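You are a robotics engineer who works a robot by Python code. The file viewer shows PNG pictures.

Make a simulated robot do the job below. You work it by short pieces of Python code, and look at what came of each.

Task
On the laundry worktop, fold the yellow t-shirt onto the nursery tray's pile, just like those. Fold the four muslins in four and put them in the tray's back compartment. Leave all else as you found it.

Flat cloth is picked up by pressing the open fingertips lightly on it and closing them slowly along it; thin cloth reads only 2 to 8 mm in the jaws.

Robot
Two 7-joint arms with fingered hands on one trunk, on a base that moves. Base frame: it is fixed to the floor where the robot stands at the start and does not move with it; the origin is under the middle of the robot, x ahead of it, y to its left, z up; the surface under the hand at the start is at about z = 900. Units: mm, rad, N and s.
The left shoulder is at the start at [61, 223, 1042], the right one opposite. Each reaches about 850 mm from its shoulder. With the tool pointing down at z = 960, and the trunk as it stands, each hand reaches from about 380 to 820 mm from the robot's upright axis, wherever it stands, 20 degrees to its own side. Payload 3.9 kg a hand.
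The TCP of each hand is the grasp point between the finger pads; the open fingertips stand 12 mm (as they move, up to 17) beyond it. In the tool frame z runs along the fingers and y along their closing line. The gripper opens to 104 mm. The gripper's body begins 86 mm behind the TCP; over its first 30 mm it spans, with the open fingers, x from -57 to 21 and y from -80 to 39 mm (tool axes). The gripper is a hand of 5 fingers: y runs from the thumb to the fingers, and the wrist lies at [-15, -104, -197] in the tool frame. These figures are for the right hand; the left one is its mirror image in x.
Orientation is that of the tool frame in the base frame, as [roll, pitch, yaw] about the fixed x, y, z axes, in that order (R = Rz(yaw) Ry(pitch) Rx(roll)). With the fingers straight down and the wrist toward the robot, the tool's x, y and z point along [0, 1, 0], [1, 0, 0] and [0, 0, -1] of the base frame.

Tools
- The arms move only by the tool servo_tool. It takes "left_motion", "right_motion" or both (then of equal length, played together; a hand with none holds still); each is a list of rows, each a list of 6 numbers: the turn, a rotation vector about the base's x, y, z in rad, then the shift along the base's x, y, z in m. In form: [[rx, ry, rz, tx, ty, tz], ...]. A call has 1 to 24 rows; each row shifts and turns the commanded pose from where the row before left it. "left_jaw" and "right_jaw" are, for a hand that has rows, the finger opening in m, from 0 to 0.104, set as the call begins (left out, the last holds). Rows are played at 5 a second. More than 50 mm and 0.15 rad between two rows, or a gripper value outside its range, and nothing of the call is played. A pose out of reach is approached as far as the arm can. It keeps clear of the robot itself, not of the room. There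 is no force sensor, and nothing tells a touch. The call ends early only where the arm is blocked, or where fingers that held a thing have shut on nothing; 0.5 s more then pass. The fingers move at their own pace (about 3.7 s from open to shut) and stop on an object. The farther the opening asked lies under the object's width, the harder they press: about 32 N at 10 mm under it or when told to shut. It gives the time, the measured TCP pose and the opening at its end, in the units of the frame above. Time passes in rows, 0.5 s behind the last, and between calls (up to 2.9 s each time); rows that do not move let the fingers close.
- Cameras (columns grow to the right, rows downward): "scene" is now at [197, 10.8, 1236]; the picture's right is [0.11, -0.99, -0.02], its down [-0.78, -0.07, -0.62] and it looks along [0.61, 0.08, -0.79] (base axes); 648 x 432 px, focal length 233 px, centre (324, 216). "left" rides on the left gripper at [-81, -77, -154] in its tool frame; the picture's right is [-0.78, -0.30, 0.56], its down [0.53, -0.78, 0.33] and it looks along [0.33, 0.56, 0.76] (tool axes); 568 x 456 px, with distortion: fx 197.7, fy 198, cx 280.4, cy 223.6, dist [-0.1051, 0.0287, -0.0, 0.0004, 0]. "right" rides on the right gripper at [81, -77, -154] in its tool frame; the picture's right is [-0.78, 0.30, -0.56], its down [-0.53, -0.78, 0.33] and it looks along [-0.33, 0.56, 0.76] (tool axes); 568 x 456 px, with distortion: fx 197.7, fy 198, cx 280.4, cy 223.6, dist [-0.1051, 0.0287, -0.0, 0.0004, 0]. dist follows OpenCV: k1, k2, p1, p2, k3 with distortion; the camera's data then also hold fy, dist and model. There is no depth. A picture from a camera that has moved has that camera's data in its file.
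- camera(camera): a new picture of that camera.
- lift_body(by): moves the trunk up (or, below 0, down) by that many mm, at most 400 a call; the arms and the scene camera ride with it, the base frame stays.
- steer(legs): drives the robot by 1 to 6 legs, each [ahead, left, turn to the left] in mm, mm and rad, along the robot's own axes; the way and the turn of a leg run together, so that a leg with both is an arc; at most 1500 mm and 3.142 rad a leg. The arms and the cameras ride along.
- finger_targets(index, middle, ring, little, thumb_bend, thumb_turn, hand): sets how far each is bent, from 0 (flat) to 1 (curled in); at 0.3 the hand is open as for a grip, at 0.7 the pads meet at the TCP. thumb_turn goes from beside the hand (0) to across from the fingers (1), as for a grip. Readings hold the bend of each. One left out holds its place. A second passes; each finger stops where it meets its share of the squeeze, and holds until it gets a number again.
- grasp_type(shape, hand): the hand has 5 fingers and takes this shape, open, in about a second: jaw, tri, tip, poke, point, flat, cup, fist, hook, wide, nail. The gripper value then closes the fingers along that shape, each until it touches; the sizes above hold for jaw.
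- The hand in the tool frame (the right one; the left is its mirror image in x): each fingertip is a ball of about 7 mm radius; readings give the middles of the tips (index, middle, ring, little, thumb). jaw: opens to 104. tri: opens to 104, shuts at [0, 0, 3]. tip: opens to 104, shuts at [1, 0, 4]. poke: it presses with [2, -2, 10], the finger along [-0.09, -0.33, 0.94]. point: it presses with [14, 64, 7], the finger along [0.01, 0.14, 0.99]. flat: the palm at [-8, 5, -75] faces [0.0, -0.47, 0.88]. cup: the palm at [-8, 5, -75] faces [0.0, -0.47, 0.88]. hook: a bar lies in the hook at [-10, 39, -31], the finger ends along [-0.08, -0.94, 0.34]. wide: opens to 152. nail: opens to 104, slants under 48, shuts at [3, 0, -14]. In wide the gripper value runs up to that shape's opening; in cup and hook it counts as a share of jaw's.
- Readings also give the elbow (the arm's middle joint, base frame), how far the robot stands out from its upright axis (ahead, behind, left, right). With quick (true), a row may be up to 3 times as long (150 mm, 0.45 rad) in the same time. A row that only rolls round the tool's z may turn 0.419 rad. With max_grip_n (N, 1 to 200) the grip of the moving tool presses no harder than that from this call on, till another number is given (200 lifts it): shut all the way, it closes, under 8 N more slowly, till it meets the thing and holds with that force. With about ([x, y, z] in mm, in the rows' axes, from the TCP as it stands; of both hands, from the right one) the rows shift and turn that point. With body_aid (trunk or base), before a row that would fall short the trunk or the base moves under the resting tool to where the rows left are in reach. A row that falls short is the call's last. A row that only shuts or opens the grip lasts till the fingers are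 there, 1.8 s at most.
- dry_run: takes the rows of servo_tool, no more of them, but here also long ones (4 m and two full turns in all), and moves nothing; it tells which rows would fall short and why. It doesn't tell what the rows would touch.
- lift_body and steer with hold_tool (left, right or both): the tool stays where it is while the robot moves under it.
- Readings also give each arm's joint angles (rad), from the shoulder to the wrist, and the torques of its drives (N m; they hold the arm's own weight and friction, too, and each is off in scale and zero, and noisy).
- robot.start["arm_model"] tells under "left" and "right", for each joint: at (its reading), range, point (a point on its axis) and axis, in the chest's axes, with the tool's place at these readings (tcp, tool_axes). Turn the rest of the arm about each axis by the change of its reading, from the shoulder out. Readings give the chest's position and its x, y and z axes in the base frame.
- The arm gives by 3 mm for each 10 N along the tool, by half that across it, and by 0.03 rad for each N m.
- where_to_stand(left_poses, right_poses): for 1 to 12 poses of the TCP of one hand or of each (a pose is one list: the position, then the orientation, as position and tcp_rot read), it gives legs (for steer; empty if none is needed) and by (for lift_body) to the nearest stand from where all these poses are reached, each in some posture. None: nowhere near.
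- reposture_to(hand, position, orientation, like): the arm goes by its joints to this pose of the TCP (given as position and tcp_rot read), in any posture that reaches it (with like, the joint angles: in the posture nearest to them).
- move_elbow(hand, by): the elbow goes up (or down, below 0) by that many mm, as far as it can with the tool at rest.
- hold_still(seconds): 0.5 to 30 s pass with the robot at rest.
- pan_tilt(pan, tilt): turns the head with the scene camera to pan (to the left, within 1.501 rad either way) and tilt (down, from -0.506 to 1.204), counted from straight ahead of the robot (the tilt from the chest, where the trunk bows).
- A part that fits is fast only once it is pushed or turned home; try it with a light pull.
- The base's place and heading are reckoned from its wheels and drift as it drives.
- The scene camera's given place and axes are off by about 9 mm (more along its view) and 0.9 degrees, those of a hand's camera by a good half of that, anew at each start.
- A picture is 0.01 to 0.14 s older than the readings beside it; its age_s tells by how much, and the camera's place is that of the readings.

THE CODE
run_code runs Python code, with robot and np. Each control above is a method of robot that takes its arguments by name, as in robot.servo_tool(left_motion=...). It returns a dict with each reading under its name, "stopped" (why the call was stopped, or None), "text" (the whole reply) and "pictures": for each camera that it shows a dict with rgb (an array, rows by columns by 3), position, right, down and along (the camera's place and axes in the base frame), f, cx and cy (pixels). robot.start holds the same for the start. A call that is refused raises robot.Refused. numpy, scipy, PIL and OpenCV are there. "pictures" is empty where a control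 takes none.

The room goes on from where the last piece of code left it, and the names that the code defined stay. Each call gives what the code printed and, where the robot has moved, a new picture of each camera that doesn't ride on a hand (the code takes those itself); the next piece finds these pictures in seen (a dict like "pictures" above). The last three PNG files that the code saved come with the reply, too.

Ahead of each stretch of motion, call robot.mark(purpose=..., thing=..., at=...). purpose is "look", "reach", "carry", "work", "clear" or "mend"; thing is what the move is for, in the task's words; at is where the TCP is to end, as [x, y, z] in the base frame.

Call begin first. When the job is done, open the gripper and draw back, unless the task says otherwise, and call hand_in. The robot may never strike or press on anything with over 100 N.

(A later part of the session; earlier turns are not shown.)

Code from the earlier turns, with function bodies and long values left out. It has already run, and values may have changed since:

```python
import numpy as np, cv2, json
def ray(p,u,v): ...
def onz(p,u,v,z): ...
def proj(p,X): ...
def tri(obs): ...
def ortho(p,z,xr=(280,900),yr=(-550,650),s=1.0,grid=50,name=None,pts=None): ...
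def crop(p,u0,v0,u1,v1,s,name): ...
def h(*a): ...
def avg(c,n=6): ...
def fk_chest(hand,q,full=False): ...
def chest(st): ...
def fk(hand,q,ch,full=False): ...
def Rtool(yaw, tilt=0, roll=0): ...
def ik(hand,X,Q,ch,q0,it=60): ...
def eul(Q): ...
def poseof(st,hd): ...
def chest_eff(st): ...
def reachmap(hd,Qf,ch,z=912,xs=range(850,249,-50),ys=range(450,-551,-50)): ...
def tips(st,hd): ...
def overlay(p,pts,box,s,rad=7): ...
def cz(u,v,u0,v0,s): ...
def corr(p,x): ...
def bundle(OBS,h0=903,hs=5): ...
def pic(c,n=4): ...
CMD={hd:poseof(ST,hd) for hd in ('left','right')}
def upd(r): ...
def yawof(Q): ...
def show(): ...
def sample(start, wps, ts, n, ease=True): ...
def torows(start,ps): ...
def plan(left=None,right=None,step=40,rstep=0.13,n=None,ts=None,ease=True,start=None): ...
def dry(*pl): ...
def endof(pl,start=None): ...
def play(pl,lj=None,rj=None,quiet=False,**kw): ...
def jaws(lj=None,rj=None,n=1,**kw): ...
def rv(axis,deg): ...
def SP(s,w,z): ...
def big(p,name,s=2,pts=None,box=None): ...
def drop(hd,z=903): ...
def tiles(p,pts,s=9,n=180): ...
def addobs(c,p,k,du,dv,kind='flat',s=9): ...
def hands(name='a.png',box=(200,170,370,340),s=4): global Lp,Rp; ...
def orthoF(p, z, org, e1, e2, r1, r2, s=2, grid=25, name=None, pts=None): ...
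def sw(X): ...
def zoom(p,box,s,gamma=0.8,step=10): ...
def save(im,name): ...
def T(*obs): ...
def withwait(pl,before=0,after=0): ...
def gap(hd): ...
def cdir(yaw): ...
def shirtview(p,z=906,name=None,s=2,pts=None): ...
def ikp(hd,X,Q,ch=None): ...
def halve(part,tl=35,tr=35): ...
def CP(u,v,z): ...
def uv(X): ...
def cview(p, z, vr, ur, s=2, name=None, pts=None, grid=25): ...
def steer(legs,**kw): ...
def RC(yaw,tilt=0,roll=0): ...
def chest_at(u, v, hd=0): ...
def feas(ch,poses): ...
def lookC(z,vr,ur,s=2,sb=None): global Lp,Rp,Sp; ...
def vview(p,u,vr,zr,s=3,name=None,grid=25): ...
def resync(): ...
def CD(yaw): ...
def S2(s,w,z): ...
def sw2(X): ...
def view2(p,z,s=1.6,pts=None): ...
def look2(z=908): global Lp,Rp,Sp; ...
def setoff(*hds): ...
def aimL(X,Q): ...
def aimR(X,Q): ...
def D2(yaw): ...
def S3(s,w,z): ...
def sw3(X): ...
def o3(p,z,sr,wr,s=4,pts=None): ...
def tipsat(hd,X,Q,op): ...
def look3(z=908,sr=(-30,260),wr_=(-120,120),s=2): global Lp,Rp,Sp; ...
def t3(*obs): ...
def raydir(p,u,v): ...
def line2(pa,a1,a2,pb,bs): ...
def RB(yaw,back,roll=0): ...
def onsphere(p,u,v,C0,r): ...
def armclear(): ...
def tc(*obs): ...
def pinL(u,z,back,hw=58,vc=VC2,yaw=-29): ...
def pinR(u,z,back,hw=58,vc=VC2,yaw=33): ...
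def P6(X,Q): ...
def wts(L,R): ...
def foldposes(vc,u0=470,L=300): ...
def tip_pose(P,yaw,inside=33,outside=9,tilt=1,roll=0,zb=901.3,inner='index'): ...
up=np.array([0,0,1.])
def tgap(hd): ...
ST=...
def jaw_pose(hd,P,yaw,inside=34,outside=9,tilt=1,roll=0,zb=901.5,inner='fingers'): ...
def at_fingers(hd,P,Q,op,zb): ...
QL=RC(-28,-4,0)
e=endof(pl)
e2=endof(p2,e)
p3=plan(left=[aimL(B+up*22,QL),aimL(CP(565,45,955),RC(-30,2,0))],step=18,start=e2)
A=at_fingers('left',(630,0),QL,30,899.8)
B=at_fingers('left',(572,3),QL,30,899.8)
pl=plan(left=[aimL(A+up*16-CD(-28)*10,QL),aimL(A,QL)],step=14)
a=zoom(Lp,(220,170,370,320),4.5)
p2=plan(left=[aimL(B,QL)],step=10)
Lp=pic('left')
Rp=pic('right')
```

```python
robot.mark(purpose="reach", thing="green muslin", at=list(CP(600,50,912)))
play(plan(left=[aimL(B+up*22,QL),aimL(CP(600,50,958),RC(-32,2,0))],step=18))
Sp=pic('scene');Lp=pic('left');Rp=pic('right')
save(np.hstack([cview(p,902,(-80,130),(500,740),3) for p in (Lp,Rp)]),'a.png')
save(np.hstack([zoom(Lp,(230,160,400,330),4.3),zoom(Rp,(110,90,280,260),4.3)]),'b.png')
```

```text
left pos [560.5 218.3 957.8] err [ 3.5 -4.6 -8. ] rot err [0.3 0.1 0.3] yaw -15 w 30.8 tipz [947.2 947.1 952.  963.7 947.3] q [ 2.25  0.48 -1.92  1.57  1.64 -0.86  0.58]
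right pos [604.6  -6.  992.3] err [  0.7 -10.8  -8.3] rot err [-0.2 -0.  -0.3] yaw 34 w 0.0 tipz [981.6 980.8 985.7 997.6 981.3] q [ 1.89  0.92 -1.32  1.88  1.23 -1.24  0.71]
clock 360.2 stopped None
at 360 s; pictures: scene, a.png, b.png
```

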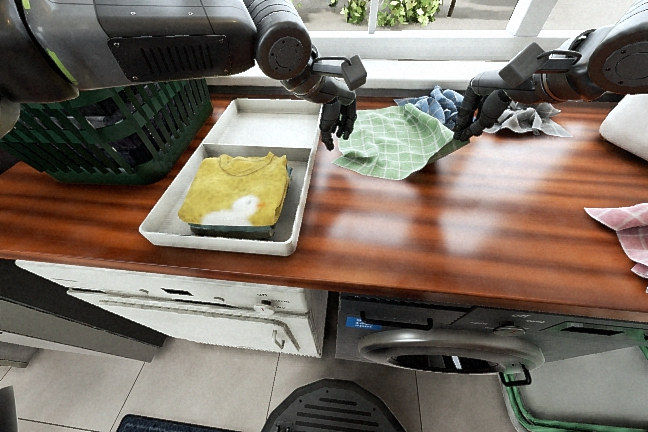

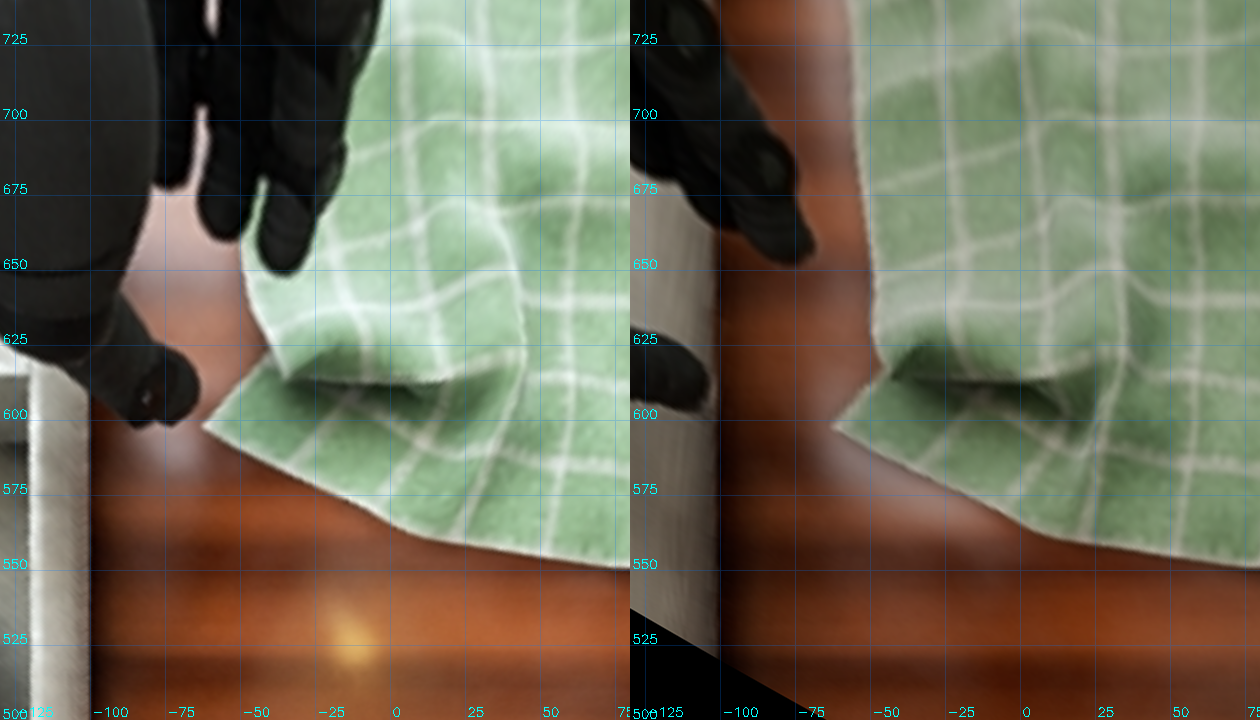

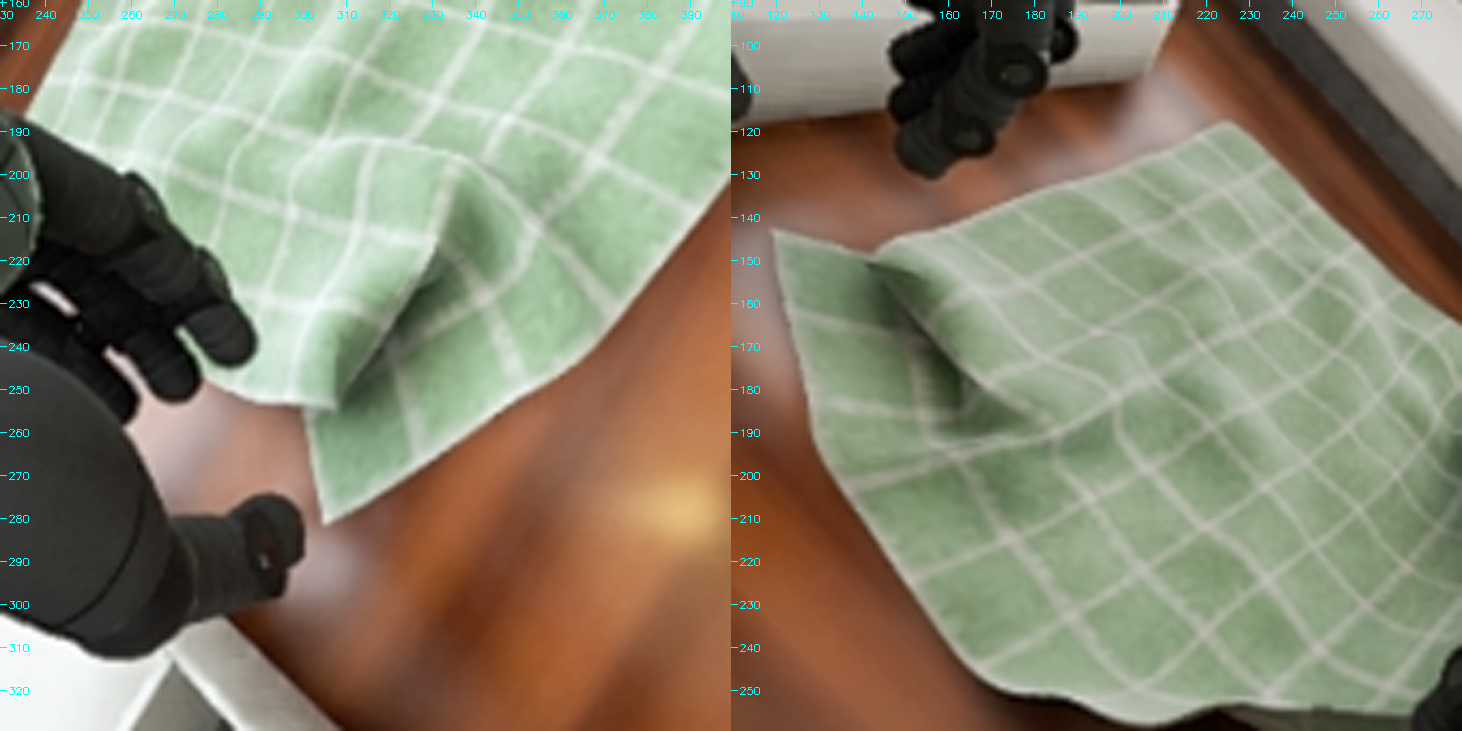

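```python
XL,QL,op=jaw_pose('left',(597,62),-84,inside=35,outside=10,tilt=1,zb=899.8)
print(op,{k:[float(x) for x in uv(v)] for k,v in tipsat('left',XL,QL,op).items()})
pa=plan(left=[aimL(XL+up*22-CD(0)*6,QL),aimL(XL,QL)],step=14,rstep=0.14)
ea=endof(pa)
pb=plan(left=[aimL(XL+CD(-84)*9,QL)],n=6,ease=False,start=ea)
if dry(pa,pb):
    play(pa,lj=op)
    Lp=pic('left'); a=zoom(Lp,(220,170,370,320),4.5)
    play(withwait(pb,after=2),lj=0,max_grip_n=14); print(gap('left'))
    robot.mark(purpose="work", thing="green muslin", at=list(CP(420,25,1200)))
    play(plan(left=[aimL(CP(580,46,950),RC(-65,5,0))],step=15)); print(gap('left'))
    Lp=pic('left');Rp=pic('right')
    save(np.hstack([a,zoom(Lp,(220,170,370,320),4.5)]),'b.png')
    save(zoom(Rp,(90,70,320,300),3.3),'a.png')
```

```text
29 {'index': [595.0, 28.0, 908.0], 'middle': [611.0, 29.0, 907.0], 'ring': [628.0, 30.0, 911.0], 'little': [643.0, 31.0, 925.0], 'thumb': [596.0, 72.0, 908.0], 'cam': [509.0, 120.0, 1064.0]}
DRY 16 rows: every row is in reach
left pos [558.5 216.1 912.6] err [ 3.  -5.9 -6.1] rot err [-0.2 -0.3  0.2] yaw -67 w 30.8 tipz [901.8 901.8 905.5 918.2 902.3] q [ 1.9   0.44 -1.59  1.19  2.12 -1.15 -0.79]
right pos [604.3  -6.4 992.6] err [  0.4 -11.2  -8. ] rot err [-0.2 -0.  -0.3] yaw 34 w 0.0 tipz [981.9 981.1 986.  997.9 981.6] q [ 1.89  0.92 -1.32  1.88  1.23 -1.24  0.71]
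clock 362.7 stopped None
left pos [562.7 208.9 912.6] err [ 3.8 -4.8 -6.1] rot err [-0.1 -0.3  0.3] yaw -67 w 0.0 tipz [901.9 901.9 904.  918.4 902.9] q [ 1.9   0.41 -1.58  1.18  2.12 -1.15 -0.79]
right pos [604.6  -6.1 992.2] err [  0.7 -10.9  -8.4] rot err [-0.2 -0.  -0.3] yaw 34 w 0.0 tipz [981.5 980.7 985.6 997.5 981.2] q [ 1.89  0.91 -1.32  1.88  1.23 -1.24  0.71]
clock 364.9 stopped None
[7.3 3. ]
left pos [543.  208.2 950.1] err [ 4.  -5.2 -7.7] rot err [ 0.1 -0.3  0.2] yaw -48 w 0.0 tipz [938.4 939.2 943.3 956.1 940.1] q [ 2.05  0.57 -1.69  1.49  1.98 -0.9  -0.28]
right pos [604.7  -6.1 992.3] err [  0.8 -10.9  -8.3] rot err [-0.2 -0.  -0.3] yaw 34 w 0.0 tipz [981.6 980.8 985.7 997.6 981.3] q [ 1.89  0.92 -1.32  1.88  1.23 -1.24  0.71]
clock 366.2 stopped None
[9.9 7.8]
at 368 s; pictures: scene, b.png, a.png
```

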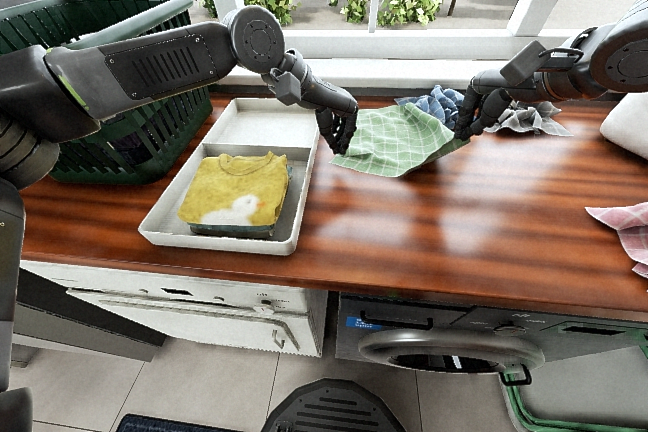

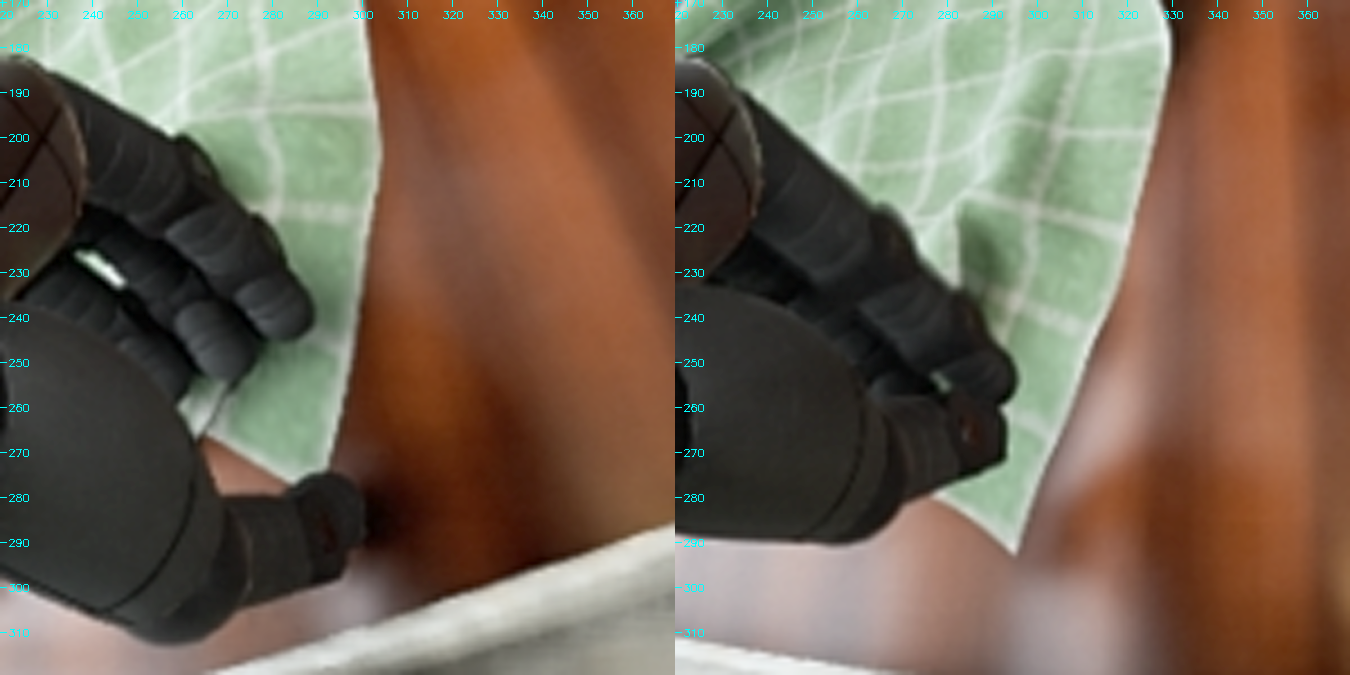

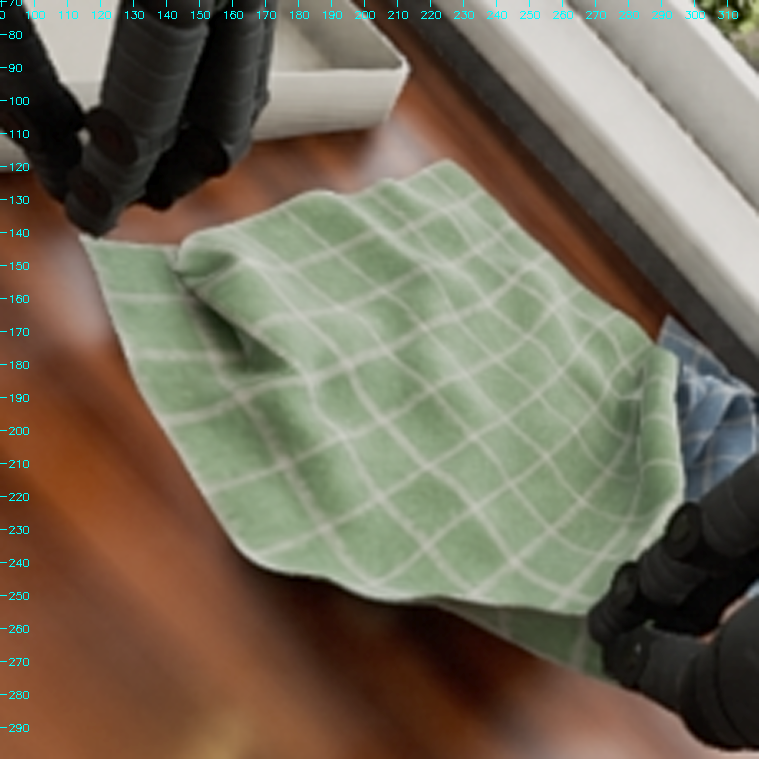

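```python
robot.mark(purpose="mend", thing="green muslin", at=list(CP(590,45,912)))
jaws(lj=28,n=4)
Lp=pic('left');Rp=pic('right');Sp=pic('scene')
save(np.hstack([cview(p,902,(-60,130),(520,700),3.6) for p in (Lp,Rp)]),'a.png')
print(ST['left_fingertips'])
```

```text
left pos [542.7 208.  949.9] err [ 3.7 -5.4 -7.9] rot err [ 0.1 -0.3  0.1] yaw -48 w 28.8 tipz [940.3 941.2 945.7 957.2 938.5] q [ 2.05  0.56 -1.69  1.49  1.99 -0.9  -0.29]
right pos [604.6  -6.  992.3] err [  0.7 -10.8  -8.3] rot err [-0.2 -0.  -0.3] yaw 34 w 0.0 tipz [981.6 980.8 985.7 997.6 981.3] q [ 1.89  0.92 -1.32  1.88  1.23 -1.24  0.71]
clock 369.4 stopped None
[[-5.7, 21.7, 4.5], [10.6, 20.9, 3.6], [28.0, 20.9, -0.8], [41.5, 22.5, -12.1], [0.0, -22.0, 2.4]]
at 369 s; pictures: scene, a.png
```

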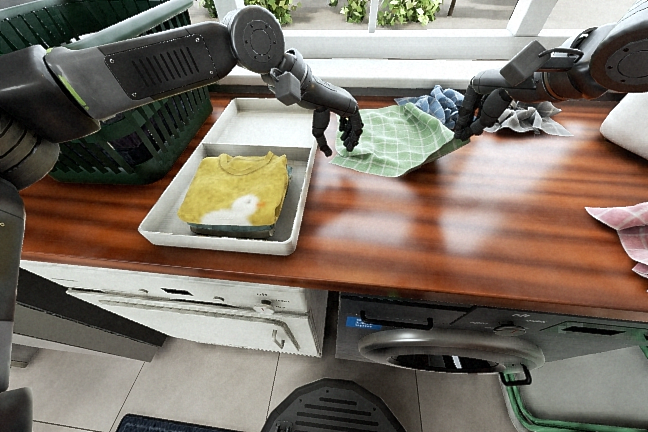

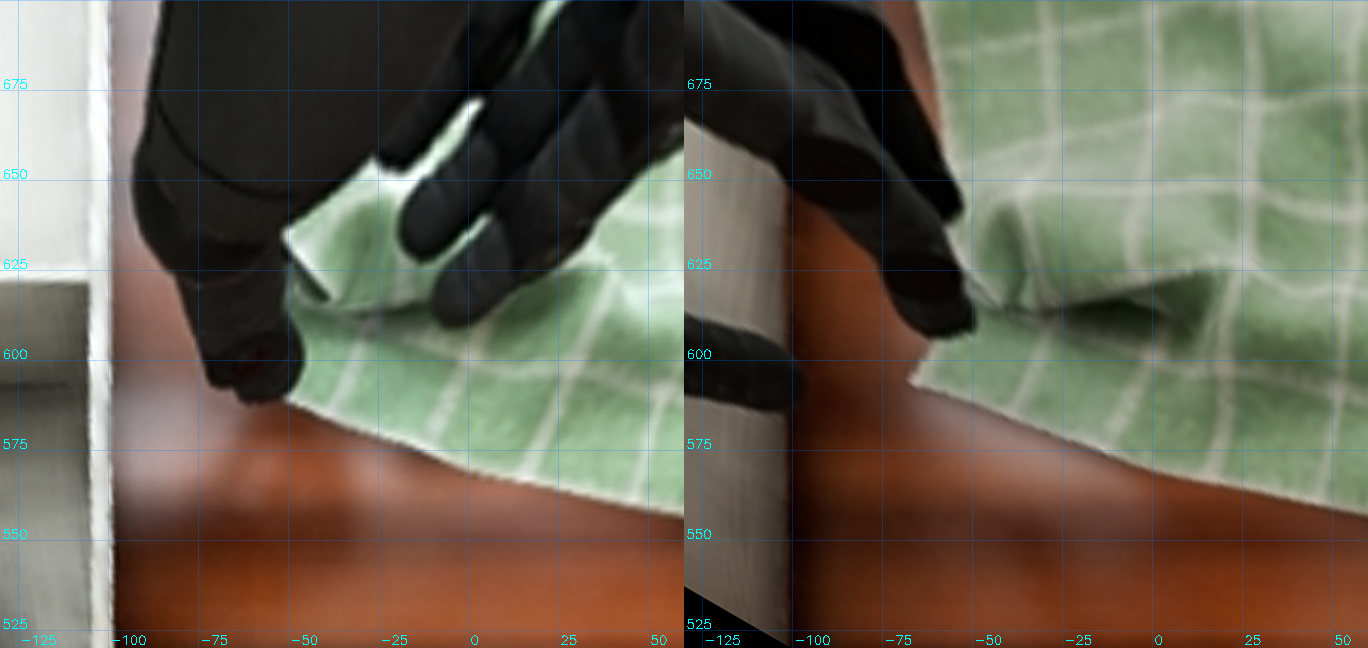

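```python
def thumb_at(hd,P,Q,zb):
    t=np.array(ST[hd+'_fingertips'][4]); return CP(P[0],P[1],zb+7)-Q@t
def level_tilt(hd,extra=0.8):
    f=np.array(ST[hd+'_fingertips']); zf=max(f[0][2],f[1][2]); yf=(f[0][1]+f[1][1])/2
    return float(np.degrees(np.arctan2(zf-f[4][2]+extra,yf-f[4][1])))
Q1=RC(-25,26,0); tl=level_tilt('left'); print(tl); Q2=RC(-30,tl,0)
A=thumb_at('left',(597,56),Q1,900.0); B=thumb_at('left',(548,56),Q1,900.0)
mid=[aimL(thumb_at('left',(548,56),RC(-25-5*k,26+(tl-26)*k,0),900.0-1.3*k),RC(-25-5*k,26+(tl-26)*k,0)) for k in (0.33,0.66,1.0)]
pa=plan(left=[aimL(A+up*20,Q1),aimL(A,Q1)],step=12,rstep=0.14); ea=endof(pa)
pb=plan(left=[aimL(B,Q1)],step=10,start=ea); eb=endof(pb,ea)
pc=plan(left=mid,start=eb,step=5,rstep=0.08)
if dry(pa,pb,pc):
    play(pa); play(pb)
    Lp=pic('left'); a=zoom(Lp,(220,170,370,320),4.5)
    play(pc)
    Lp=pic('left');Rp=pic('right')
    save(np.hstack([a,zoom(Lp,(220,170,370,320),4.5)]),'b.png')
    save(zoom(Rp,(70,90,300,320),3.3),'a.png')
```

```text
3.831639450390359
DRY 21 rows: every row is in reach
left pos [575.1 219.8 921.2] err [ 4.1 -5.2 -5.4] rot err [ 0.3 -0.3  0.2] yaw -8 w 28.8 tipz [919.7 920.3 924.3 935.2 902.5] q [ 2.01  0.64 -1.83  1.89  0.64 -0.79  1.33]
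right pos [604.1  -5.9 992.7] err [  0.2 -10.7  -7.9] rot err [-0.2 -0.  -0.3] yaw 34 w 0.0 tipz [982.  981.2 986.1 998.  981.7] q [ 1.9   0.91 -1.32  1.88  1.23 -1.25  0.71]
clock 371.6 stopped None
left pos [529.  206.9 920.9] err [ 5.  -4.2 -5.7] rot err [ 0.3 -0.3  0.3] yaw -8 w 28.8 tipz [919.4 920.  924.  934.9 902.4] q [ 2.    0.69 -1.82  2.07  0.58 -0.91  1.41]
right pos [604.7  -6.  992.2] err [  0.8 -10.8  -8.4] rot err [-0.2 -0.  -0.3] yaw 34 w 0.0 tipz [981.5 980.7 985.6 997.5 981.2] q [ 1.89  0.91 -1.32  1.88  1.23 -1.24  0.71]
clock 373.1 stopped None
left pos [531.6 202.8 914.2] err [ 5.  -6.  -3.2] rot err [ 0.3 -0.1 -0.1] yaw -14 w 31.2 tipz [904.1 905.1 909.5 921.  903. ] q [ 2.17  0.53 -1.91  1.78  1.36 -0.85  0.87]
right pos [604.5  -6.3 992.2] err [  0.6 -11.1  -8.4] rot err [-0.2 -0.  -0.3] yaw 34 w 0.0 tipz [981.5 980.7 985.6 997.5 981.2] q [ 1.89  0.91 -1.32  1.88  1.23 -1.24  0.71]
clock 374.8 stopped None
at 375 s; pictures: scene, b.png, a.png
```

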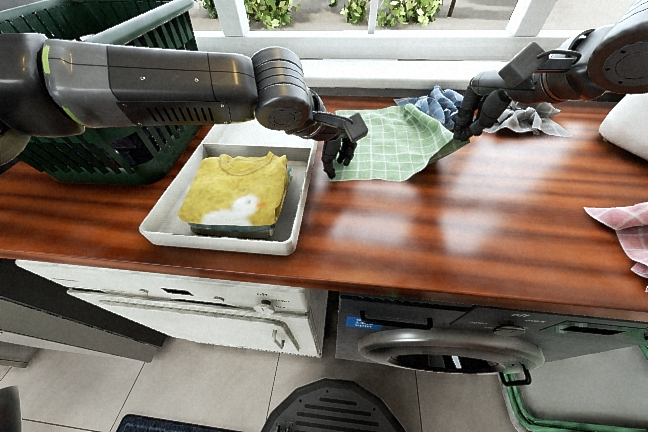

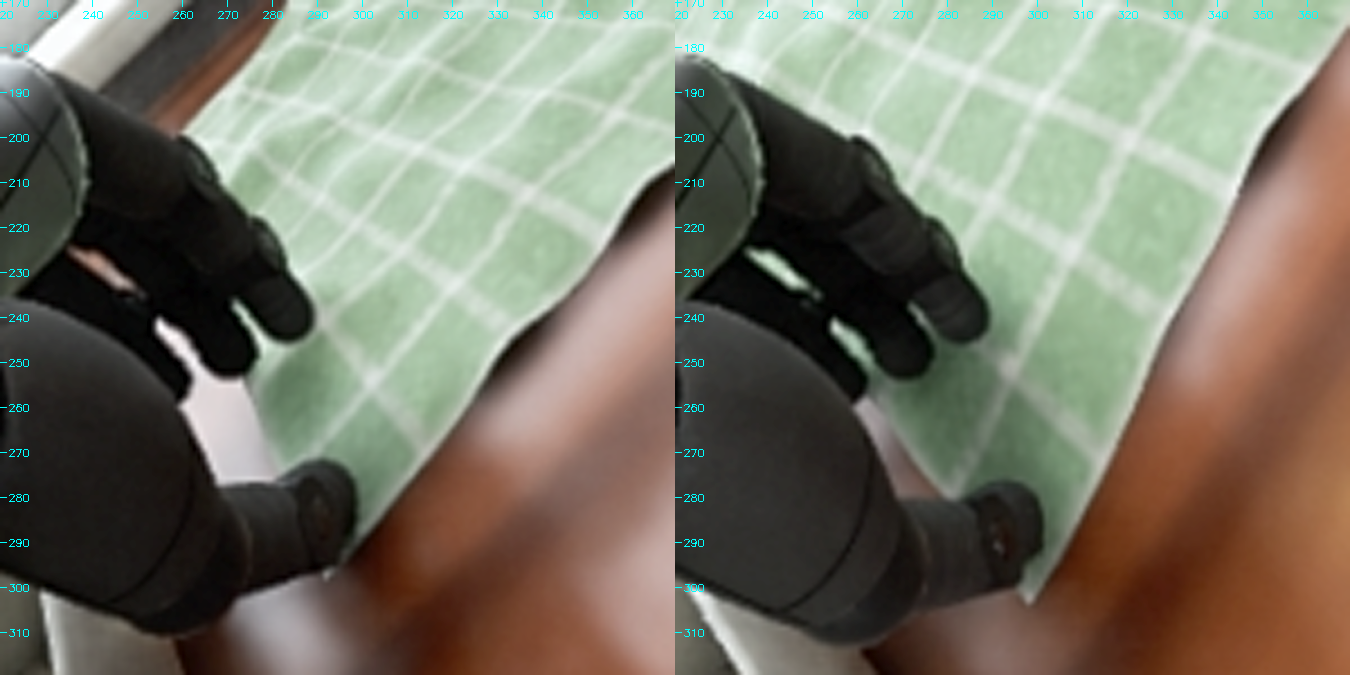

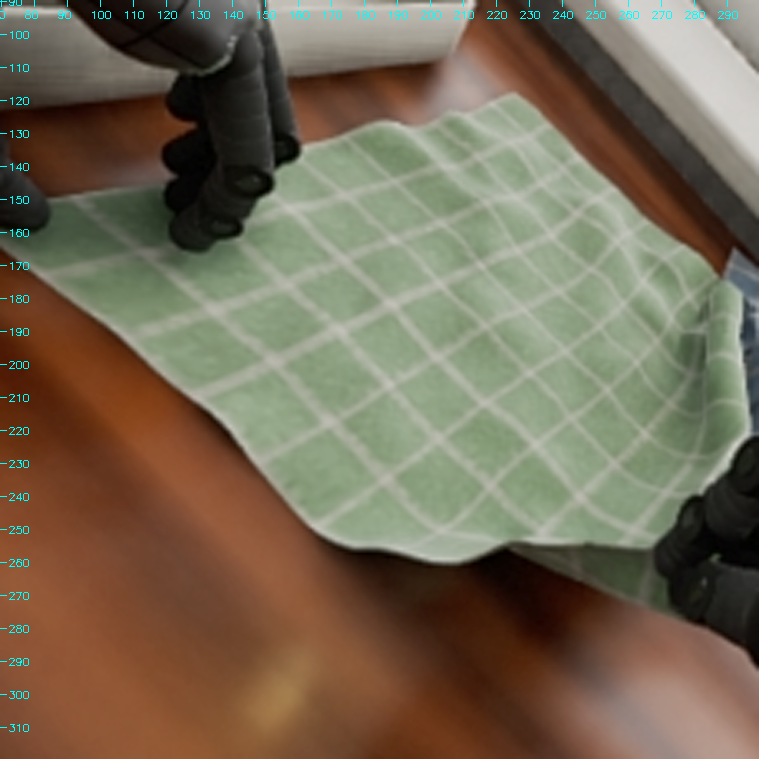

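```python
Q3=RC(-30,0.3,0); X3=thumb_at('left',(548,56),Q3,899.3)
play(plan(left=[aimL(X3,Q3)],n=3))
Q4=RC(-30,1.0,0)
play(withwait(plan(left=[aimL(X3+np.array([0,0,0.6]),Q4)],n=5,ease=False),after=3),lj=0,max_grip_n=18); print(gap('left'),ST['left_fingertips'])
Lp=pic('left');Rp=pic('right')
save(np.hstack([zoom(Lp,(220,170,370,320),4.5),zoom(Rp,(50,90,200,240),4.5)]),'b.png')
```

```text
left pos [533.3 202.4 911.5] err [ 3.2 -5.3 -5.2] rot err [ 0.4 -0.1 -0. ] yaw -14 w 28.4 tipz [901.3 901.  904.  916.8 901.4] q [ 2.17  0.5  -1.9   1.71  1.44 -0.89  0.79]
right pos [604.1  -6.1 992.6] err [  0.2 -10.9  -8. ] rot err [-0.2 -0.  -0.3] yaw 34 w 0.0 tipz [981.9 981.1 986.  997.9 981.6] q [ 1.89  0.91 -1.32  1.88  1.23 -1.24  0.71]
clock 376.0 stopped None
left pos [534.4 202.9 911.5] err [ 4.3 -4.8 -5.8] rot err [ 0.1 -0.4 -0.1] yaw -14 w 5.2 tipz [901.8 902.7 903.8 916.  906.6] q [ 2.17  0.51 -1.9   1.73  1.42 -0.88  0.81]
right pos [604.5  -6.  992.4] err [  0.6 -10.8  -8.2] rot err [-0.2 -0.  -0.3] yaw 34 w 0.0 tipz [981.7 980.9 985.8 997.7 981.4] q [ 1.89  0.91 -1.32  1.88  1.23 -1.24  0.71]
clock 378.2 stopped None
[6.2 3.7] [[-6.9, 8.0, 2.9], [11.3, 5.5, 2.0], [28.0, 4.6, 0.9], [42.8, 7.2, -11.2], [-0.8, 1.8, -2.1]]
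at 378 s; pictures: scene, b.png
```

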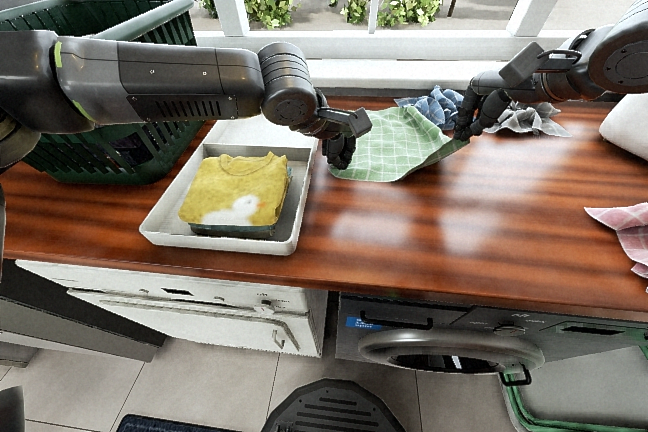

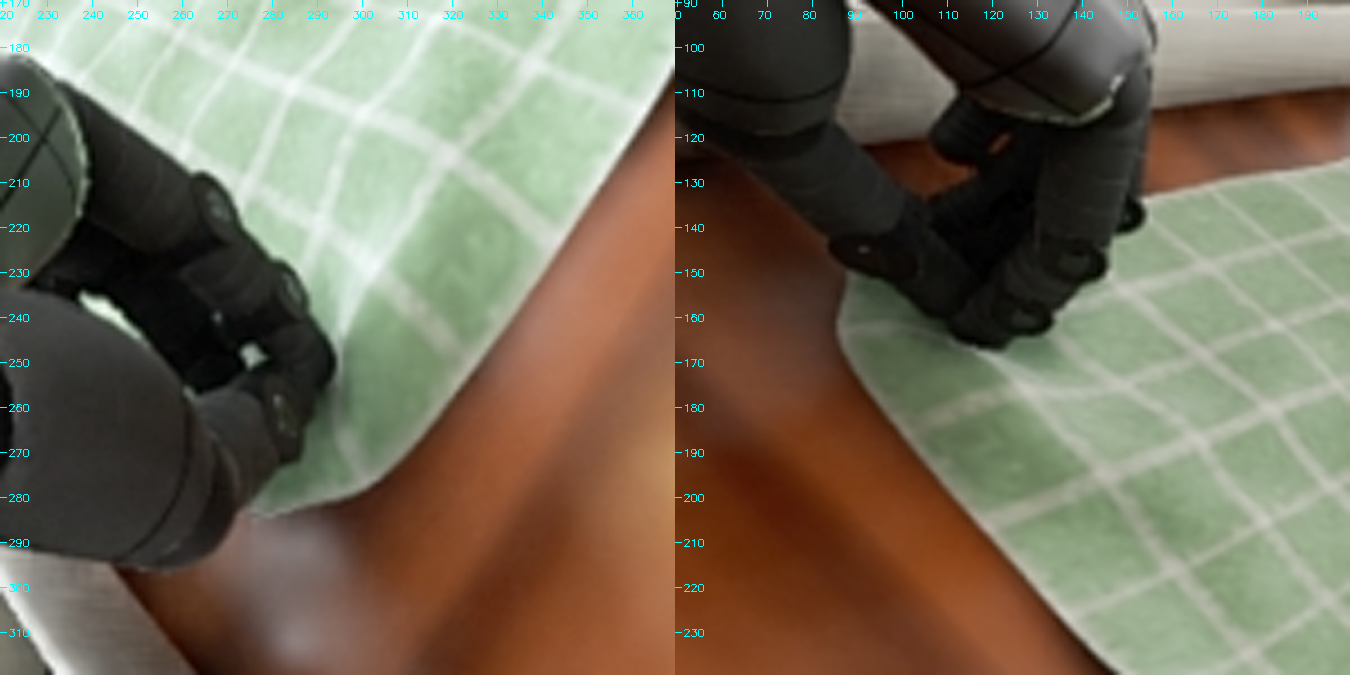

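```python
robot.mark(purpose="work", thing="green muslin", at=list(CP(420,25,1200)))
play(plan(left=[aimL(CP(562,42,955),RC(-30,3,0))],step=15)); print(gap('left'),ST['left_fingertips'])
Lp=pic('left');Rp=pic('right')
save(np.hstack([zoom(Lp,(220,170,370,320),4.5),zoom(Rp,(50,70,200,220),4.5)]),'b.png')
```

```text
STOPPED clock: 379.9
left_position: [526.6, 199.4, 954.7]
left_tcp_rot: [3.091, -0.003, 1.337]
left_grip_width: 0.0
left_shape: jaw
left_bend: [0.69, 0.71, 0.71, 0.71, 0.7, 1.0]
left_fingertips: [[-5.7, 7.2, 3.8], [10.6, 3.0, 2.7], [28.2, 2.7, 0.1], [42.3, 6.1, -12.1], [-0.2, -2.3, 2.2]]
left_joint angles: [2.258, 0.527, -1.871, 1.754, 1.489, -0.92, 0.801]
left_joint torques: [15.03, -1.68, 6.94, -2.82, -0.44, 0.53, -0.01]
left_elbow: [181.0, 447.0, 1177.0]
right_position: [604.5, -6.1, 992.6]
right_tcp_rot: [2.969, 0.003, 2.167]
right_grip_width: 0.0
right_shape: jaw
right_bend: [0.7, 0.71, 0.72, 0.7
left pos [526.6 199.4 954.7] err [ 3.7 -5.  -8.1] rot err [0.2 0.1 0.1] yaw -13 w 0.0 tipz [944.3 945.2 947.8 960.2 945.4] q [ 2.26  0.53 -1.87  1.75  1.49 -0.92  0.8 ]
right pos [604.5  -6.1 992.6] err [  0.6 -10.9  -8. ] rot err [-0.2 -0.  -0.3] yaw 34 w 0.0 tipz [981.9 981.1 986.  997.9 981.6] q [ 1.9   0.91 -1.32  1.88  1.23 -1.25  0.71]
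clock 379.9 stopped stopped in row 4 (left hand): the held thing left the tool; the commanded pose is now the measured one
[9.5 5.3] [[-5.7, 7.2, 3.8], [10.6, 3.0, 2.7], [28.2, 2.7, 0.1], [42.3, 6.1, -12.1], [-0.2, -2.3, 2.2]]
at 380 s; pictures: scene, b.png
```

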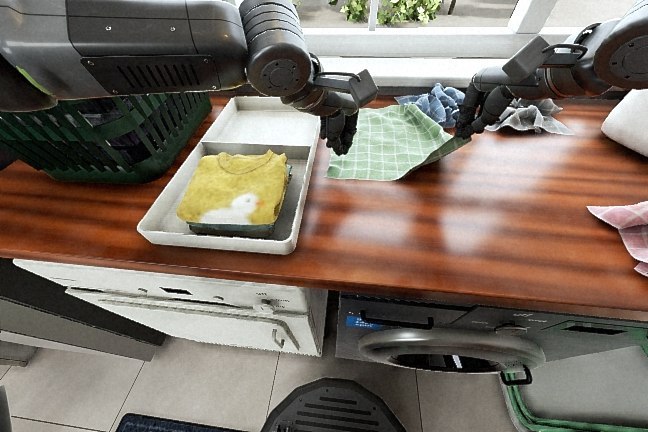

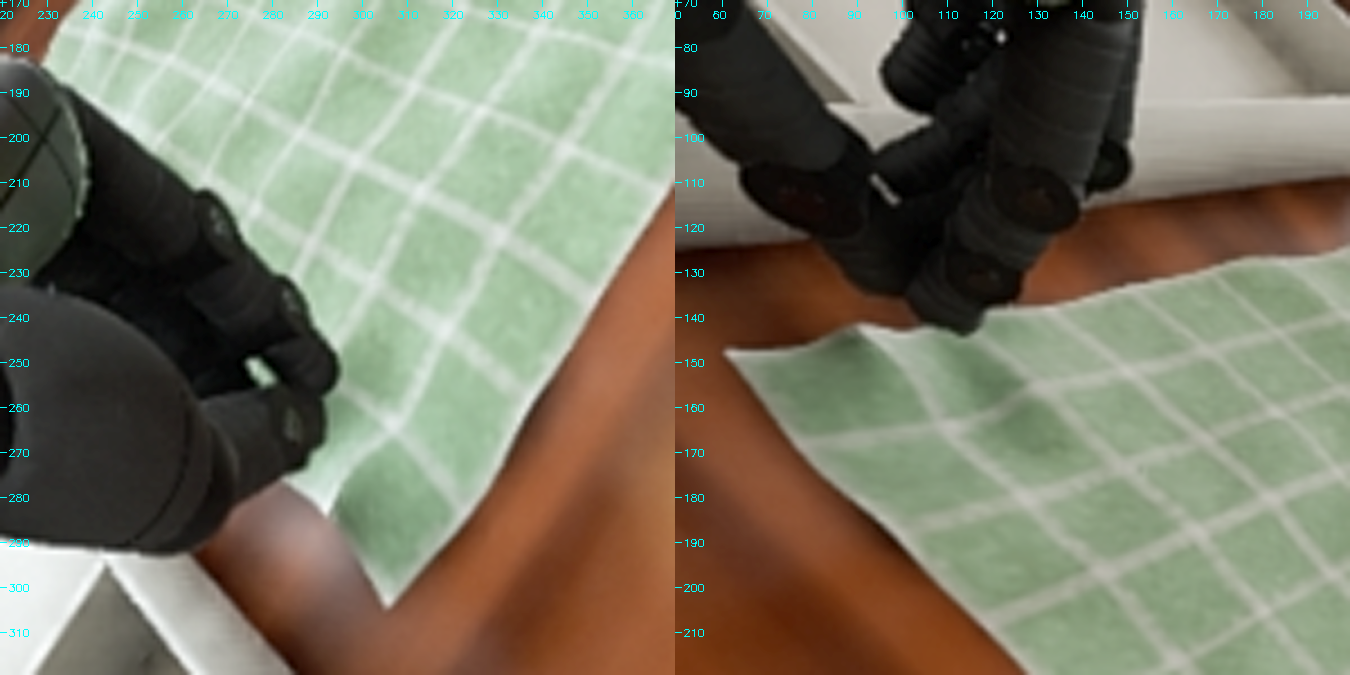

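```python
robot.mark(purpose="mend", thing="green muslin", at=list(CP(570,40,912)))
print(uv(onz(Lp,306,305,901.5)),uv(onz(Rp,61,147,901.5)),tc((Lp,306,305),(Rp,61,147)),tc((Lp,293,284),(Rp,90,141)))
print(uv(CMD['left'][0]))
setoff('left')
play(plan(left=[aimL(CP(566,42,940),RC(-46,1,0))],n=7),lj=44)
setoff('left')
Lp=pic('left');Rp=pic('right')
save(np.hstack([cview(p,902,(-60,130),(500,680),3.6) for p in (Lp,Rp)]),'a.png')
print(ST['left_fingertips'])
```

```text
[542.  72. 902.] [543.  72. 902.] ([543.0, 72.0, 901.0], array([0.6, 0.6])) ([563.0, 62.0, 915.0], array([1.1, 1.1]))
[562.  42. 955.]
OFF {'left': array([0., 0., 0.]), 'right': array([-0.9, 11.3,  8.6])}
left pos [529.9 201.5 940.1] err [-0.9  0.5  0.1] rot err [ 0.2  0.  -0.1] yaw -30 w 42.0 tipz [930.1 929.7 933.5 945.4 930.1] q [ 2.14  0.55 -1.78  1.65  1.68 -0.9   0.32]
right pos [604.4  -6.4 991.6] err [  0.5 -11.2  -9. ] rot err [-0.2 -0.  -0.3] yaw 34 w 0.0 tipz [980.9 980.1 985.  996.9 980.6] q [ 1.9   0.92 -1.32  1.88  1.23 -1.25  0.71]
clock 381.8 stopped None
OFF {'left': array([ 0.9, -0.5, -0.1]), 'right': array([-0.9, 11.3,  8.6])}
[[-5.9, 29.5, 3.4], [11.3, 28.2, 3.9], [28.6, 29.8, 0.1], [43.4, 31.8, -11.7], [0.0, -30.1, 2.5]]
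at 382 s; pictures: scene, a.png
```

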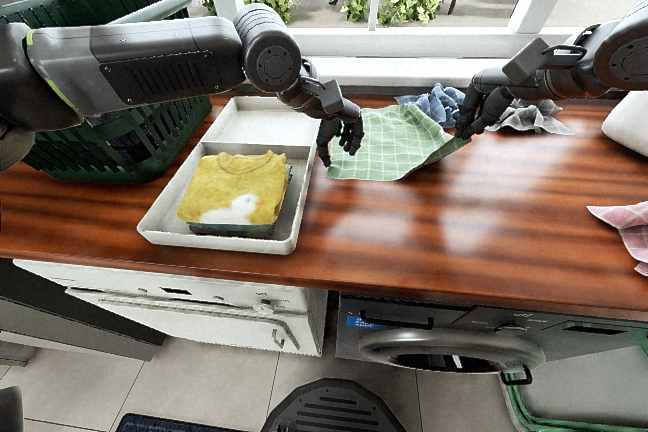

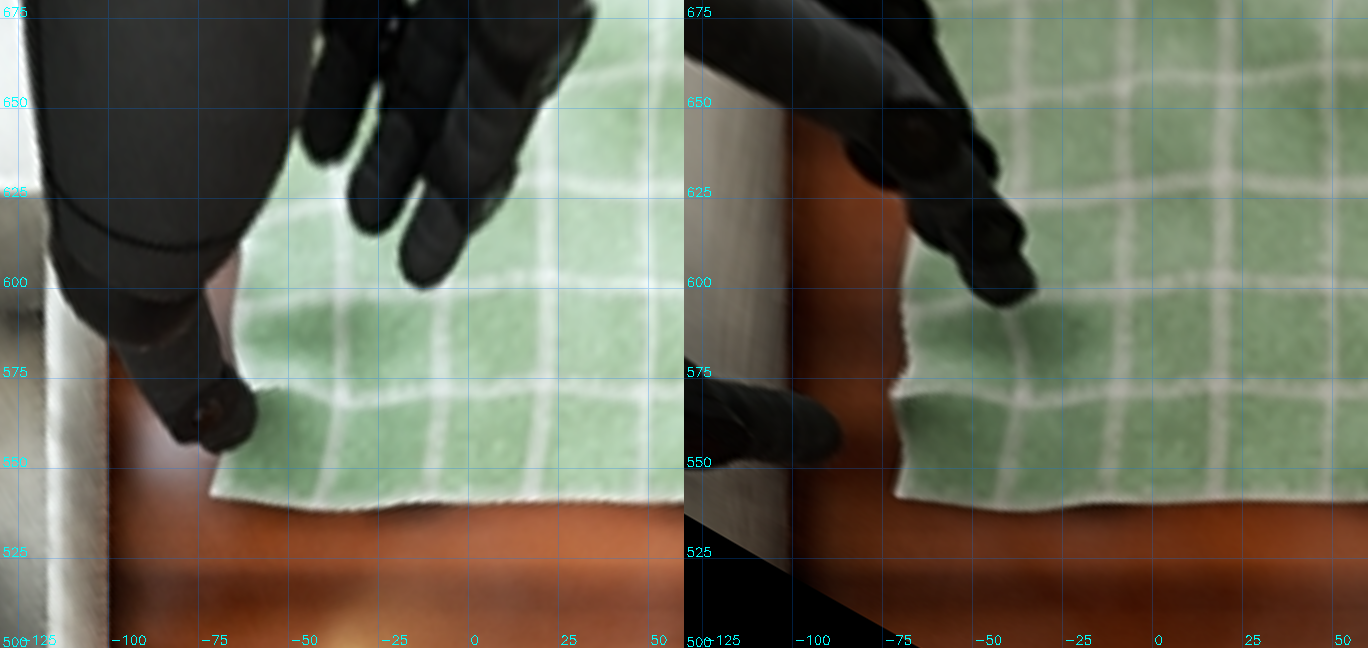

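```python
Q5=RC(-44,1.1,0); X5=thumb_at('left',(548,66),Q5,896.8)
play(plan(left=[aimL(X5+up*12,Q5),aimL(X5,Q5)],step=9))
jaws(lj=14,n=5,max_grip_n=18); print(ST['left_fingertips'])
Lp=pic('left');Rp=pic('right')
save(np.hstack([zoom(Lp,(220,170,370,320),4.5),zoom(Rp,(50,90,200,240),4.5)]),'b.png')
```

```text
left pos [533.8 204.5 912.4] err [-0.4 -0.1  5.6] rot err [-0.2  0.1 -0.2] yaw -28 w 43.2 tipz [902.6 902.  905.8 917.5 901.4] q [ 2.12  0.55 -1.84  1.66  1.63 -0.83  0.38]
right pos [604.   -6.5 991.6] err [  0.1 -11.3  -9. ] rot err [-0.2 -0.  -0.3] yaw 34 w 0.0 tipz [980.9 980.1 985.  996.9 980.6] q [ 1.9   0.91 -1.32  1.88  1.23 -1.25  0.7 ]
clock 383.2 stopped None
left pos [534.6 204.4 911. ] err [ 0.4 -0.2  4.2] rot err [-0.1 -0.4 -0.1] yaw -28 w 9.2 tipz [901.7 901.  903.2 916.2 902.7] q [ 2.12  0.55 -1.84  1.67  1.61 -0.83  0.39]
right pos [604.3  -6.7 991.7] err [  0.4 -11.5  -8.9] rot err [-0.2 -0.  -0.3] yaw 34 w 0.0 tipz [981.  980.2 985.1 997.  980.7] q [ 1.9   0.92 -1.31  1.88  1.23 -1.25  0.71]
clock 385.2 stopped None
[[-5.9, 6.1, 2.5], [11.0, 10.2, 3.3], [28.7, 5.7, 1.0], [43.2, 6.9, -11.9], [0.3, -8.4, 1.1]]
at 385 s; pictures: scene, b.png
```

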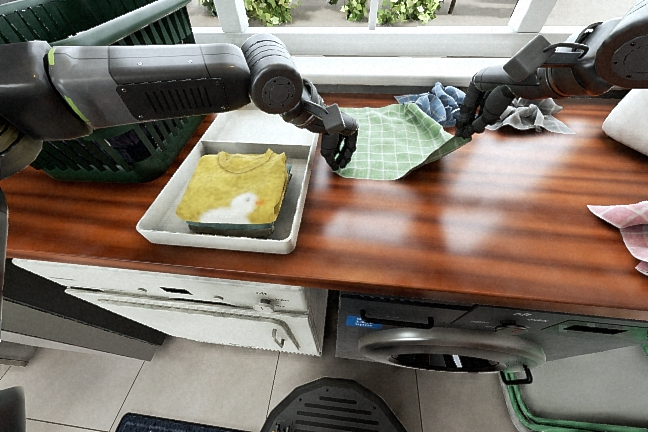

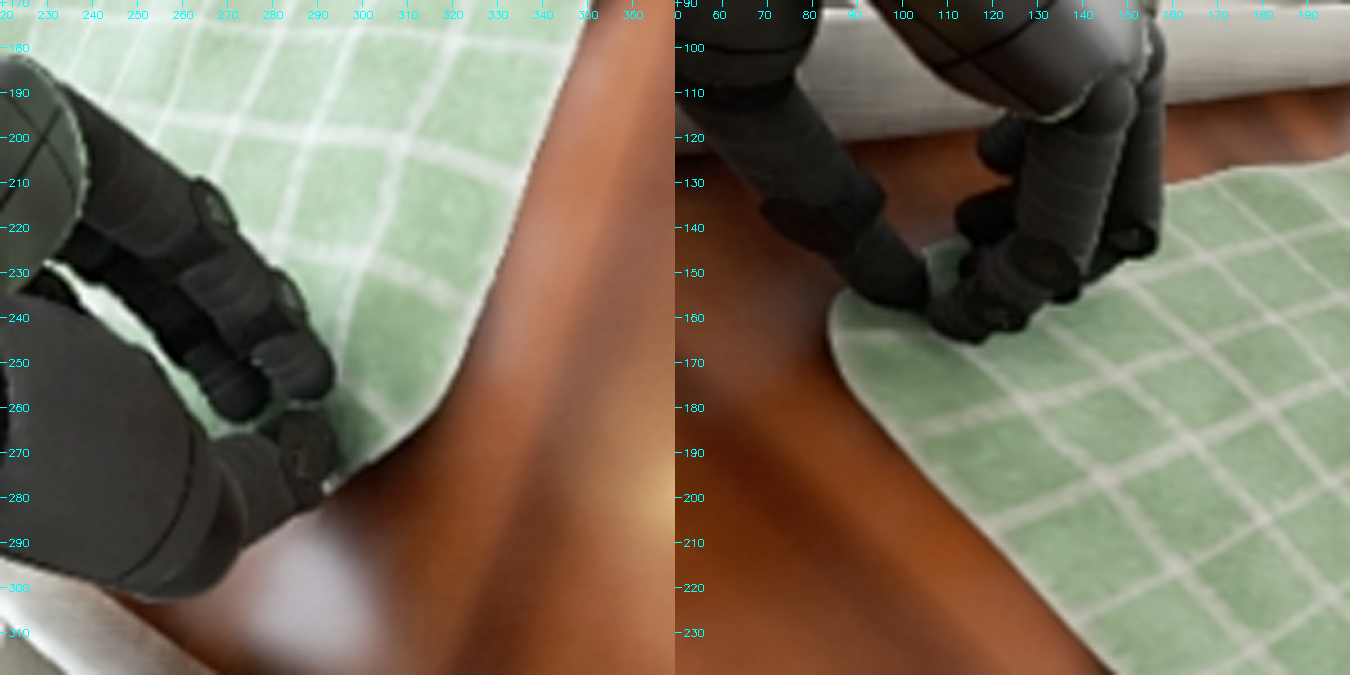

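```python
pts=[tuple(t) for t in tips(ST,'left')]
print([uv(np.array(p)) for p in pts])
save(np.hstack([cview(p,902,(-60,130),(500,680),3.6) for p in (Lp,Rp)]),'a.png')
Sp=pic('scene',8);Lp=pic('left',8);Rp=pic('right',8)
save(np.hstack([zoom(Lp,(250,225,330,305),9,gamma=0.55),zoom(Rp,(75,115,155,195),9,gamma=0.55)]),'b.png')
save(zoom(Sp,(310,135,380,190),12,gamma=0.6),'c.png')
```

```text
[array([571.,  36., 909.]), array([586.,  45., 908.]), array([595.,  61., 910.]), array([605.,  71., 923.]), array([565.,  50., 910.])]
at 385 s; pictures: a.png, b.png, c.png
```

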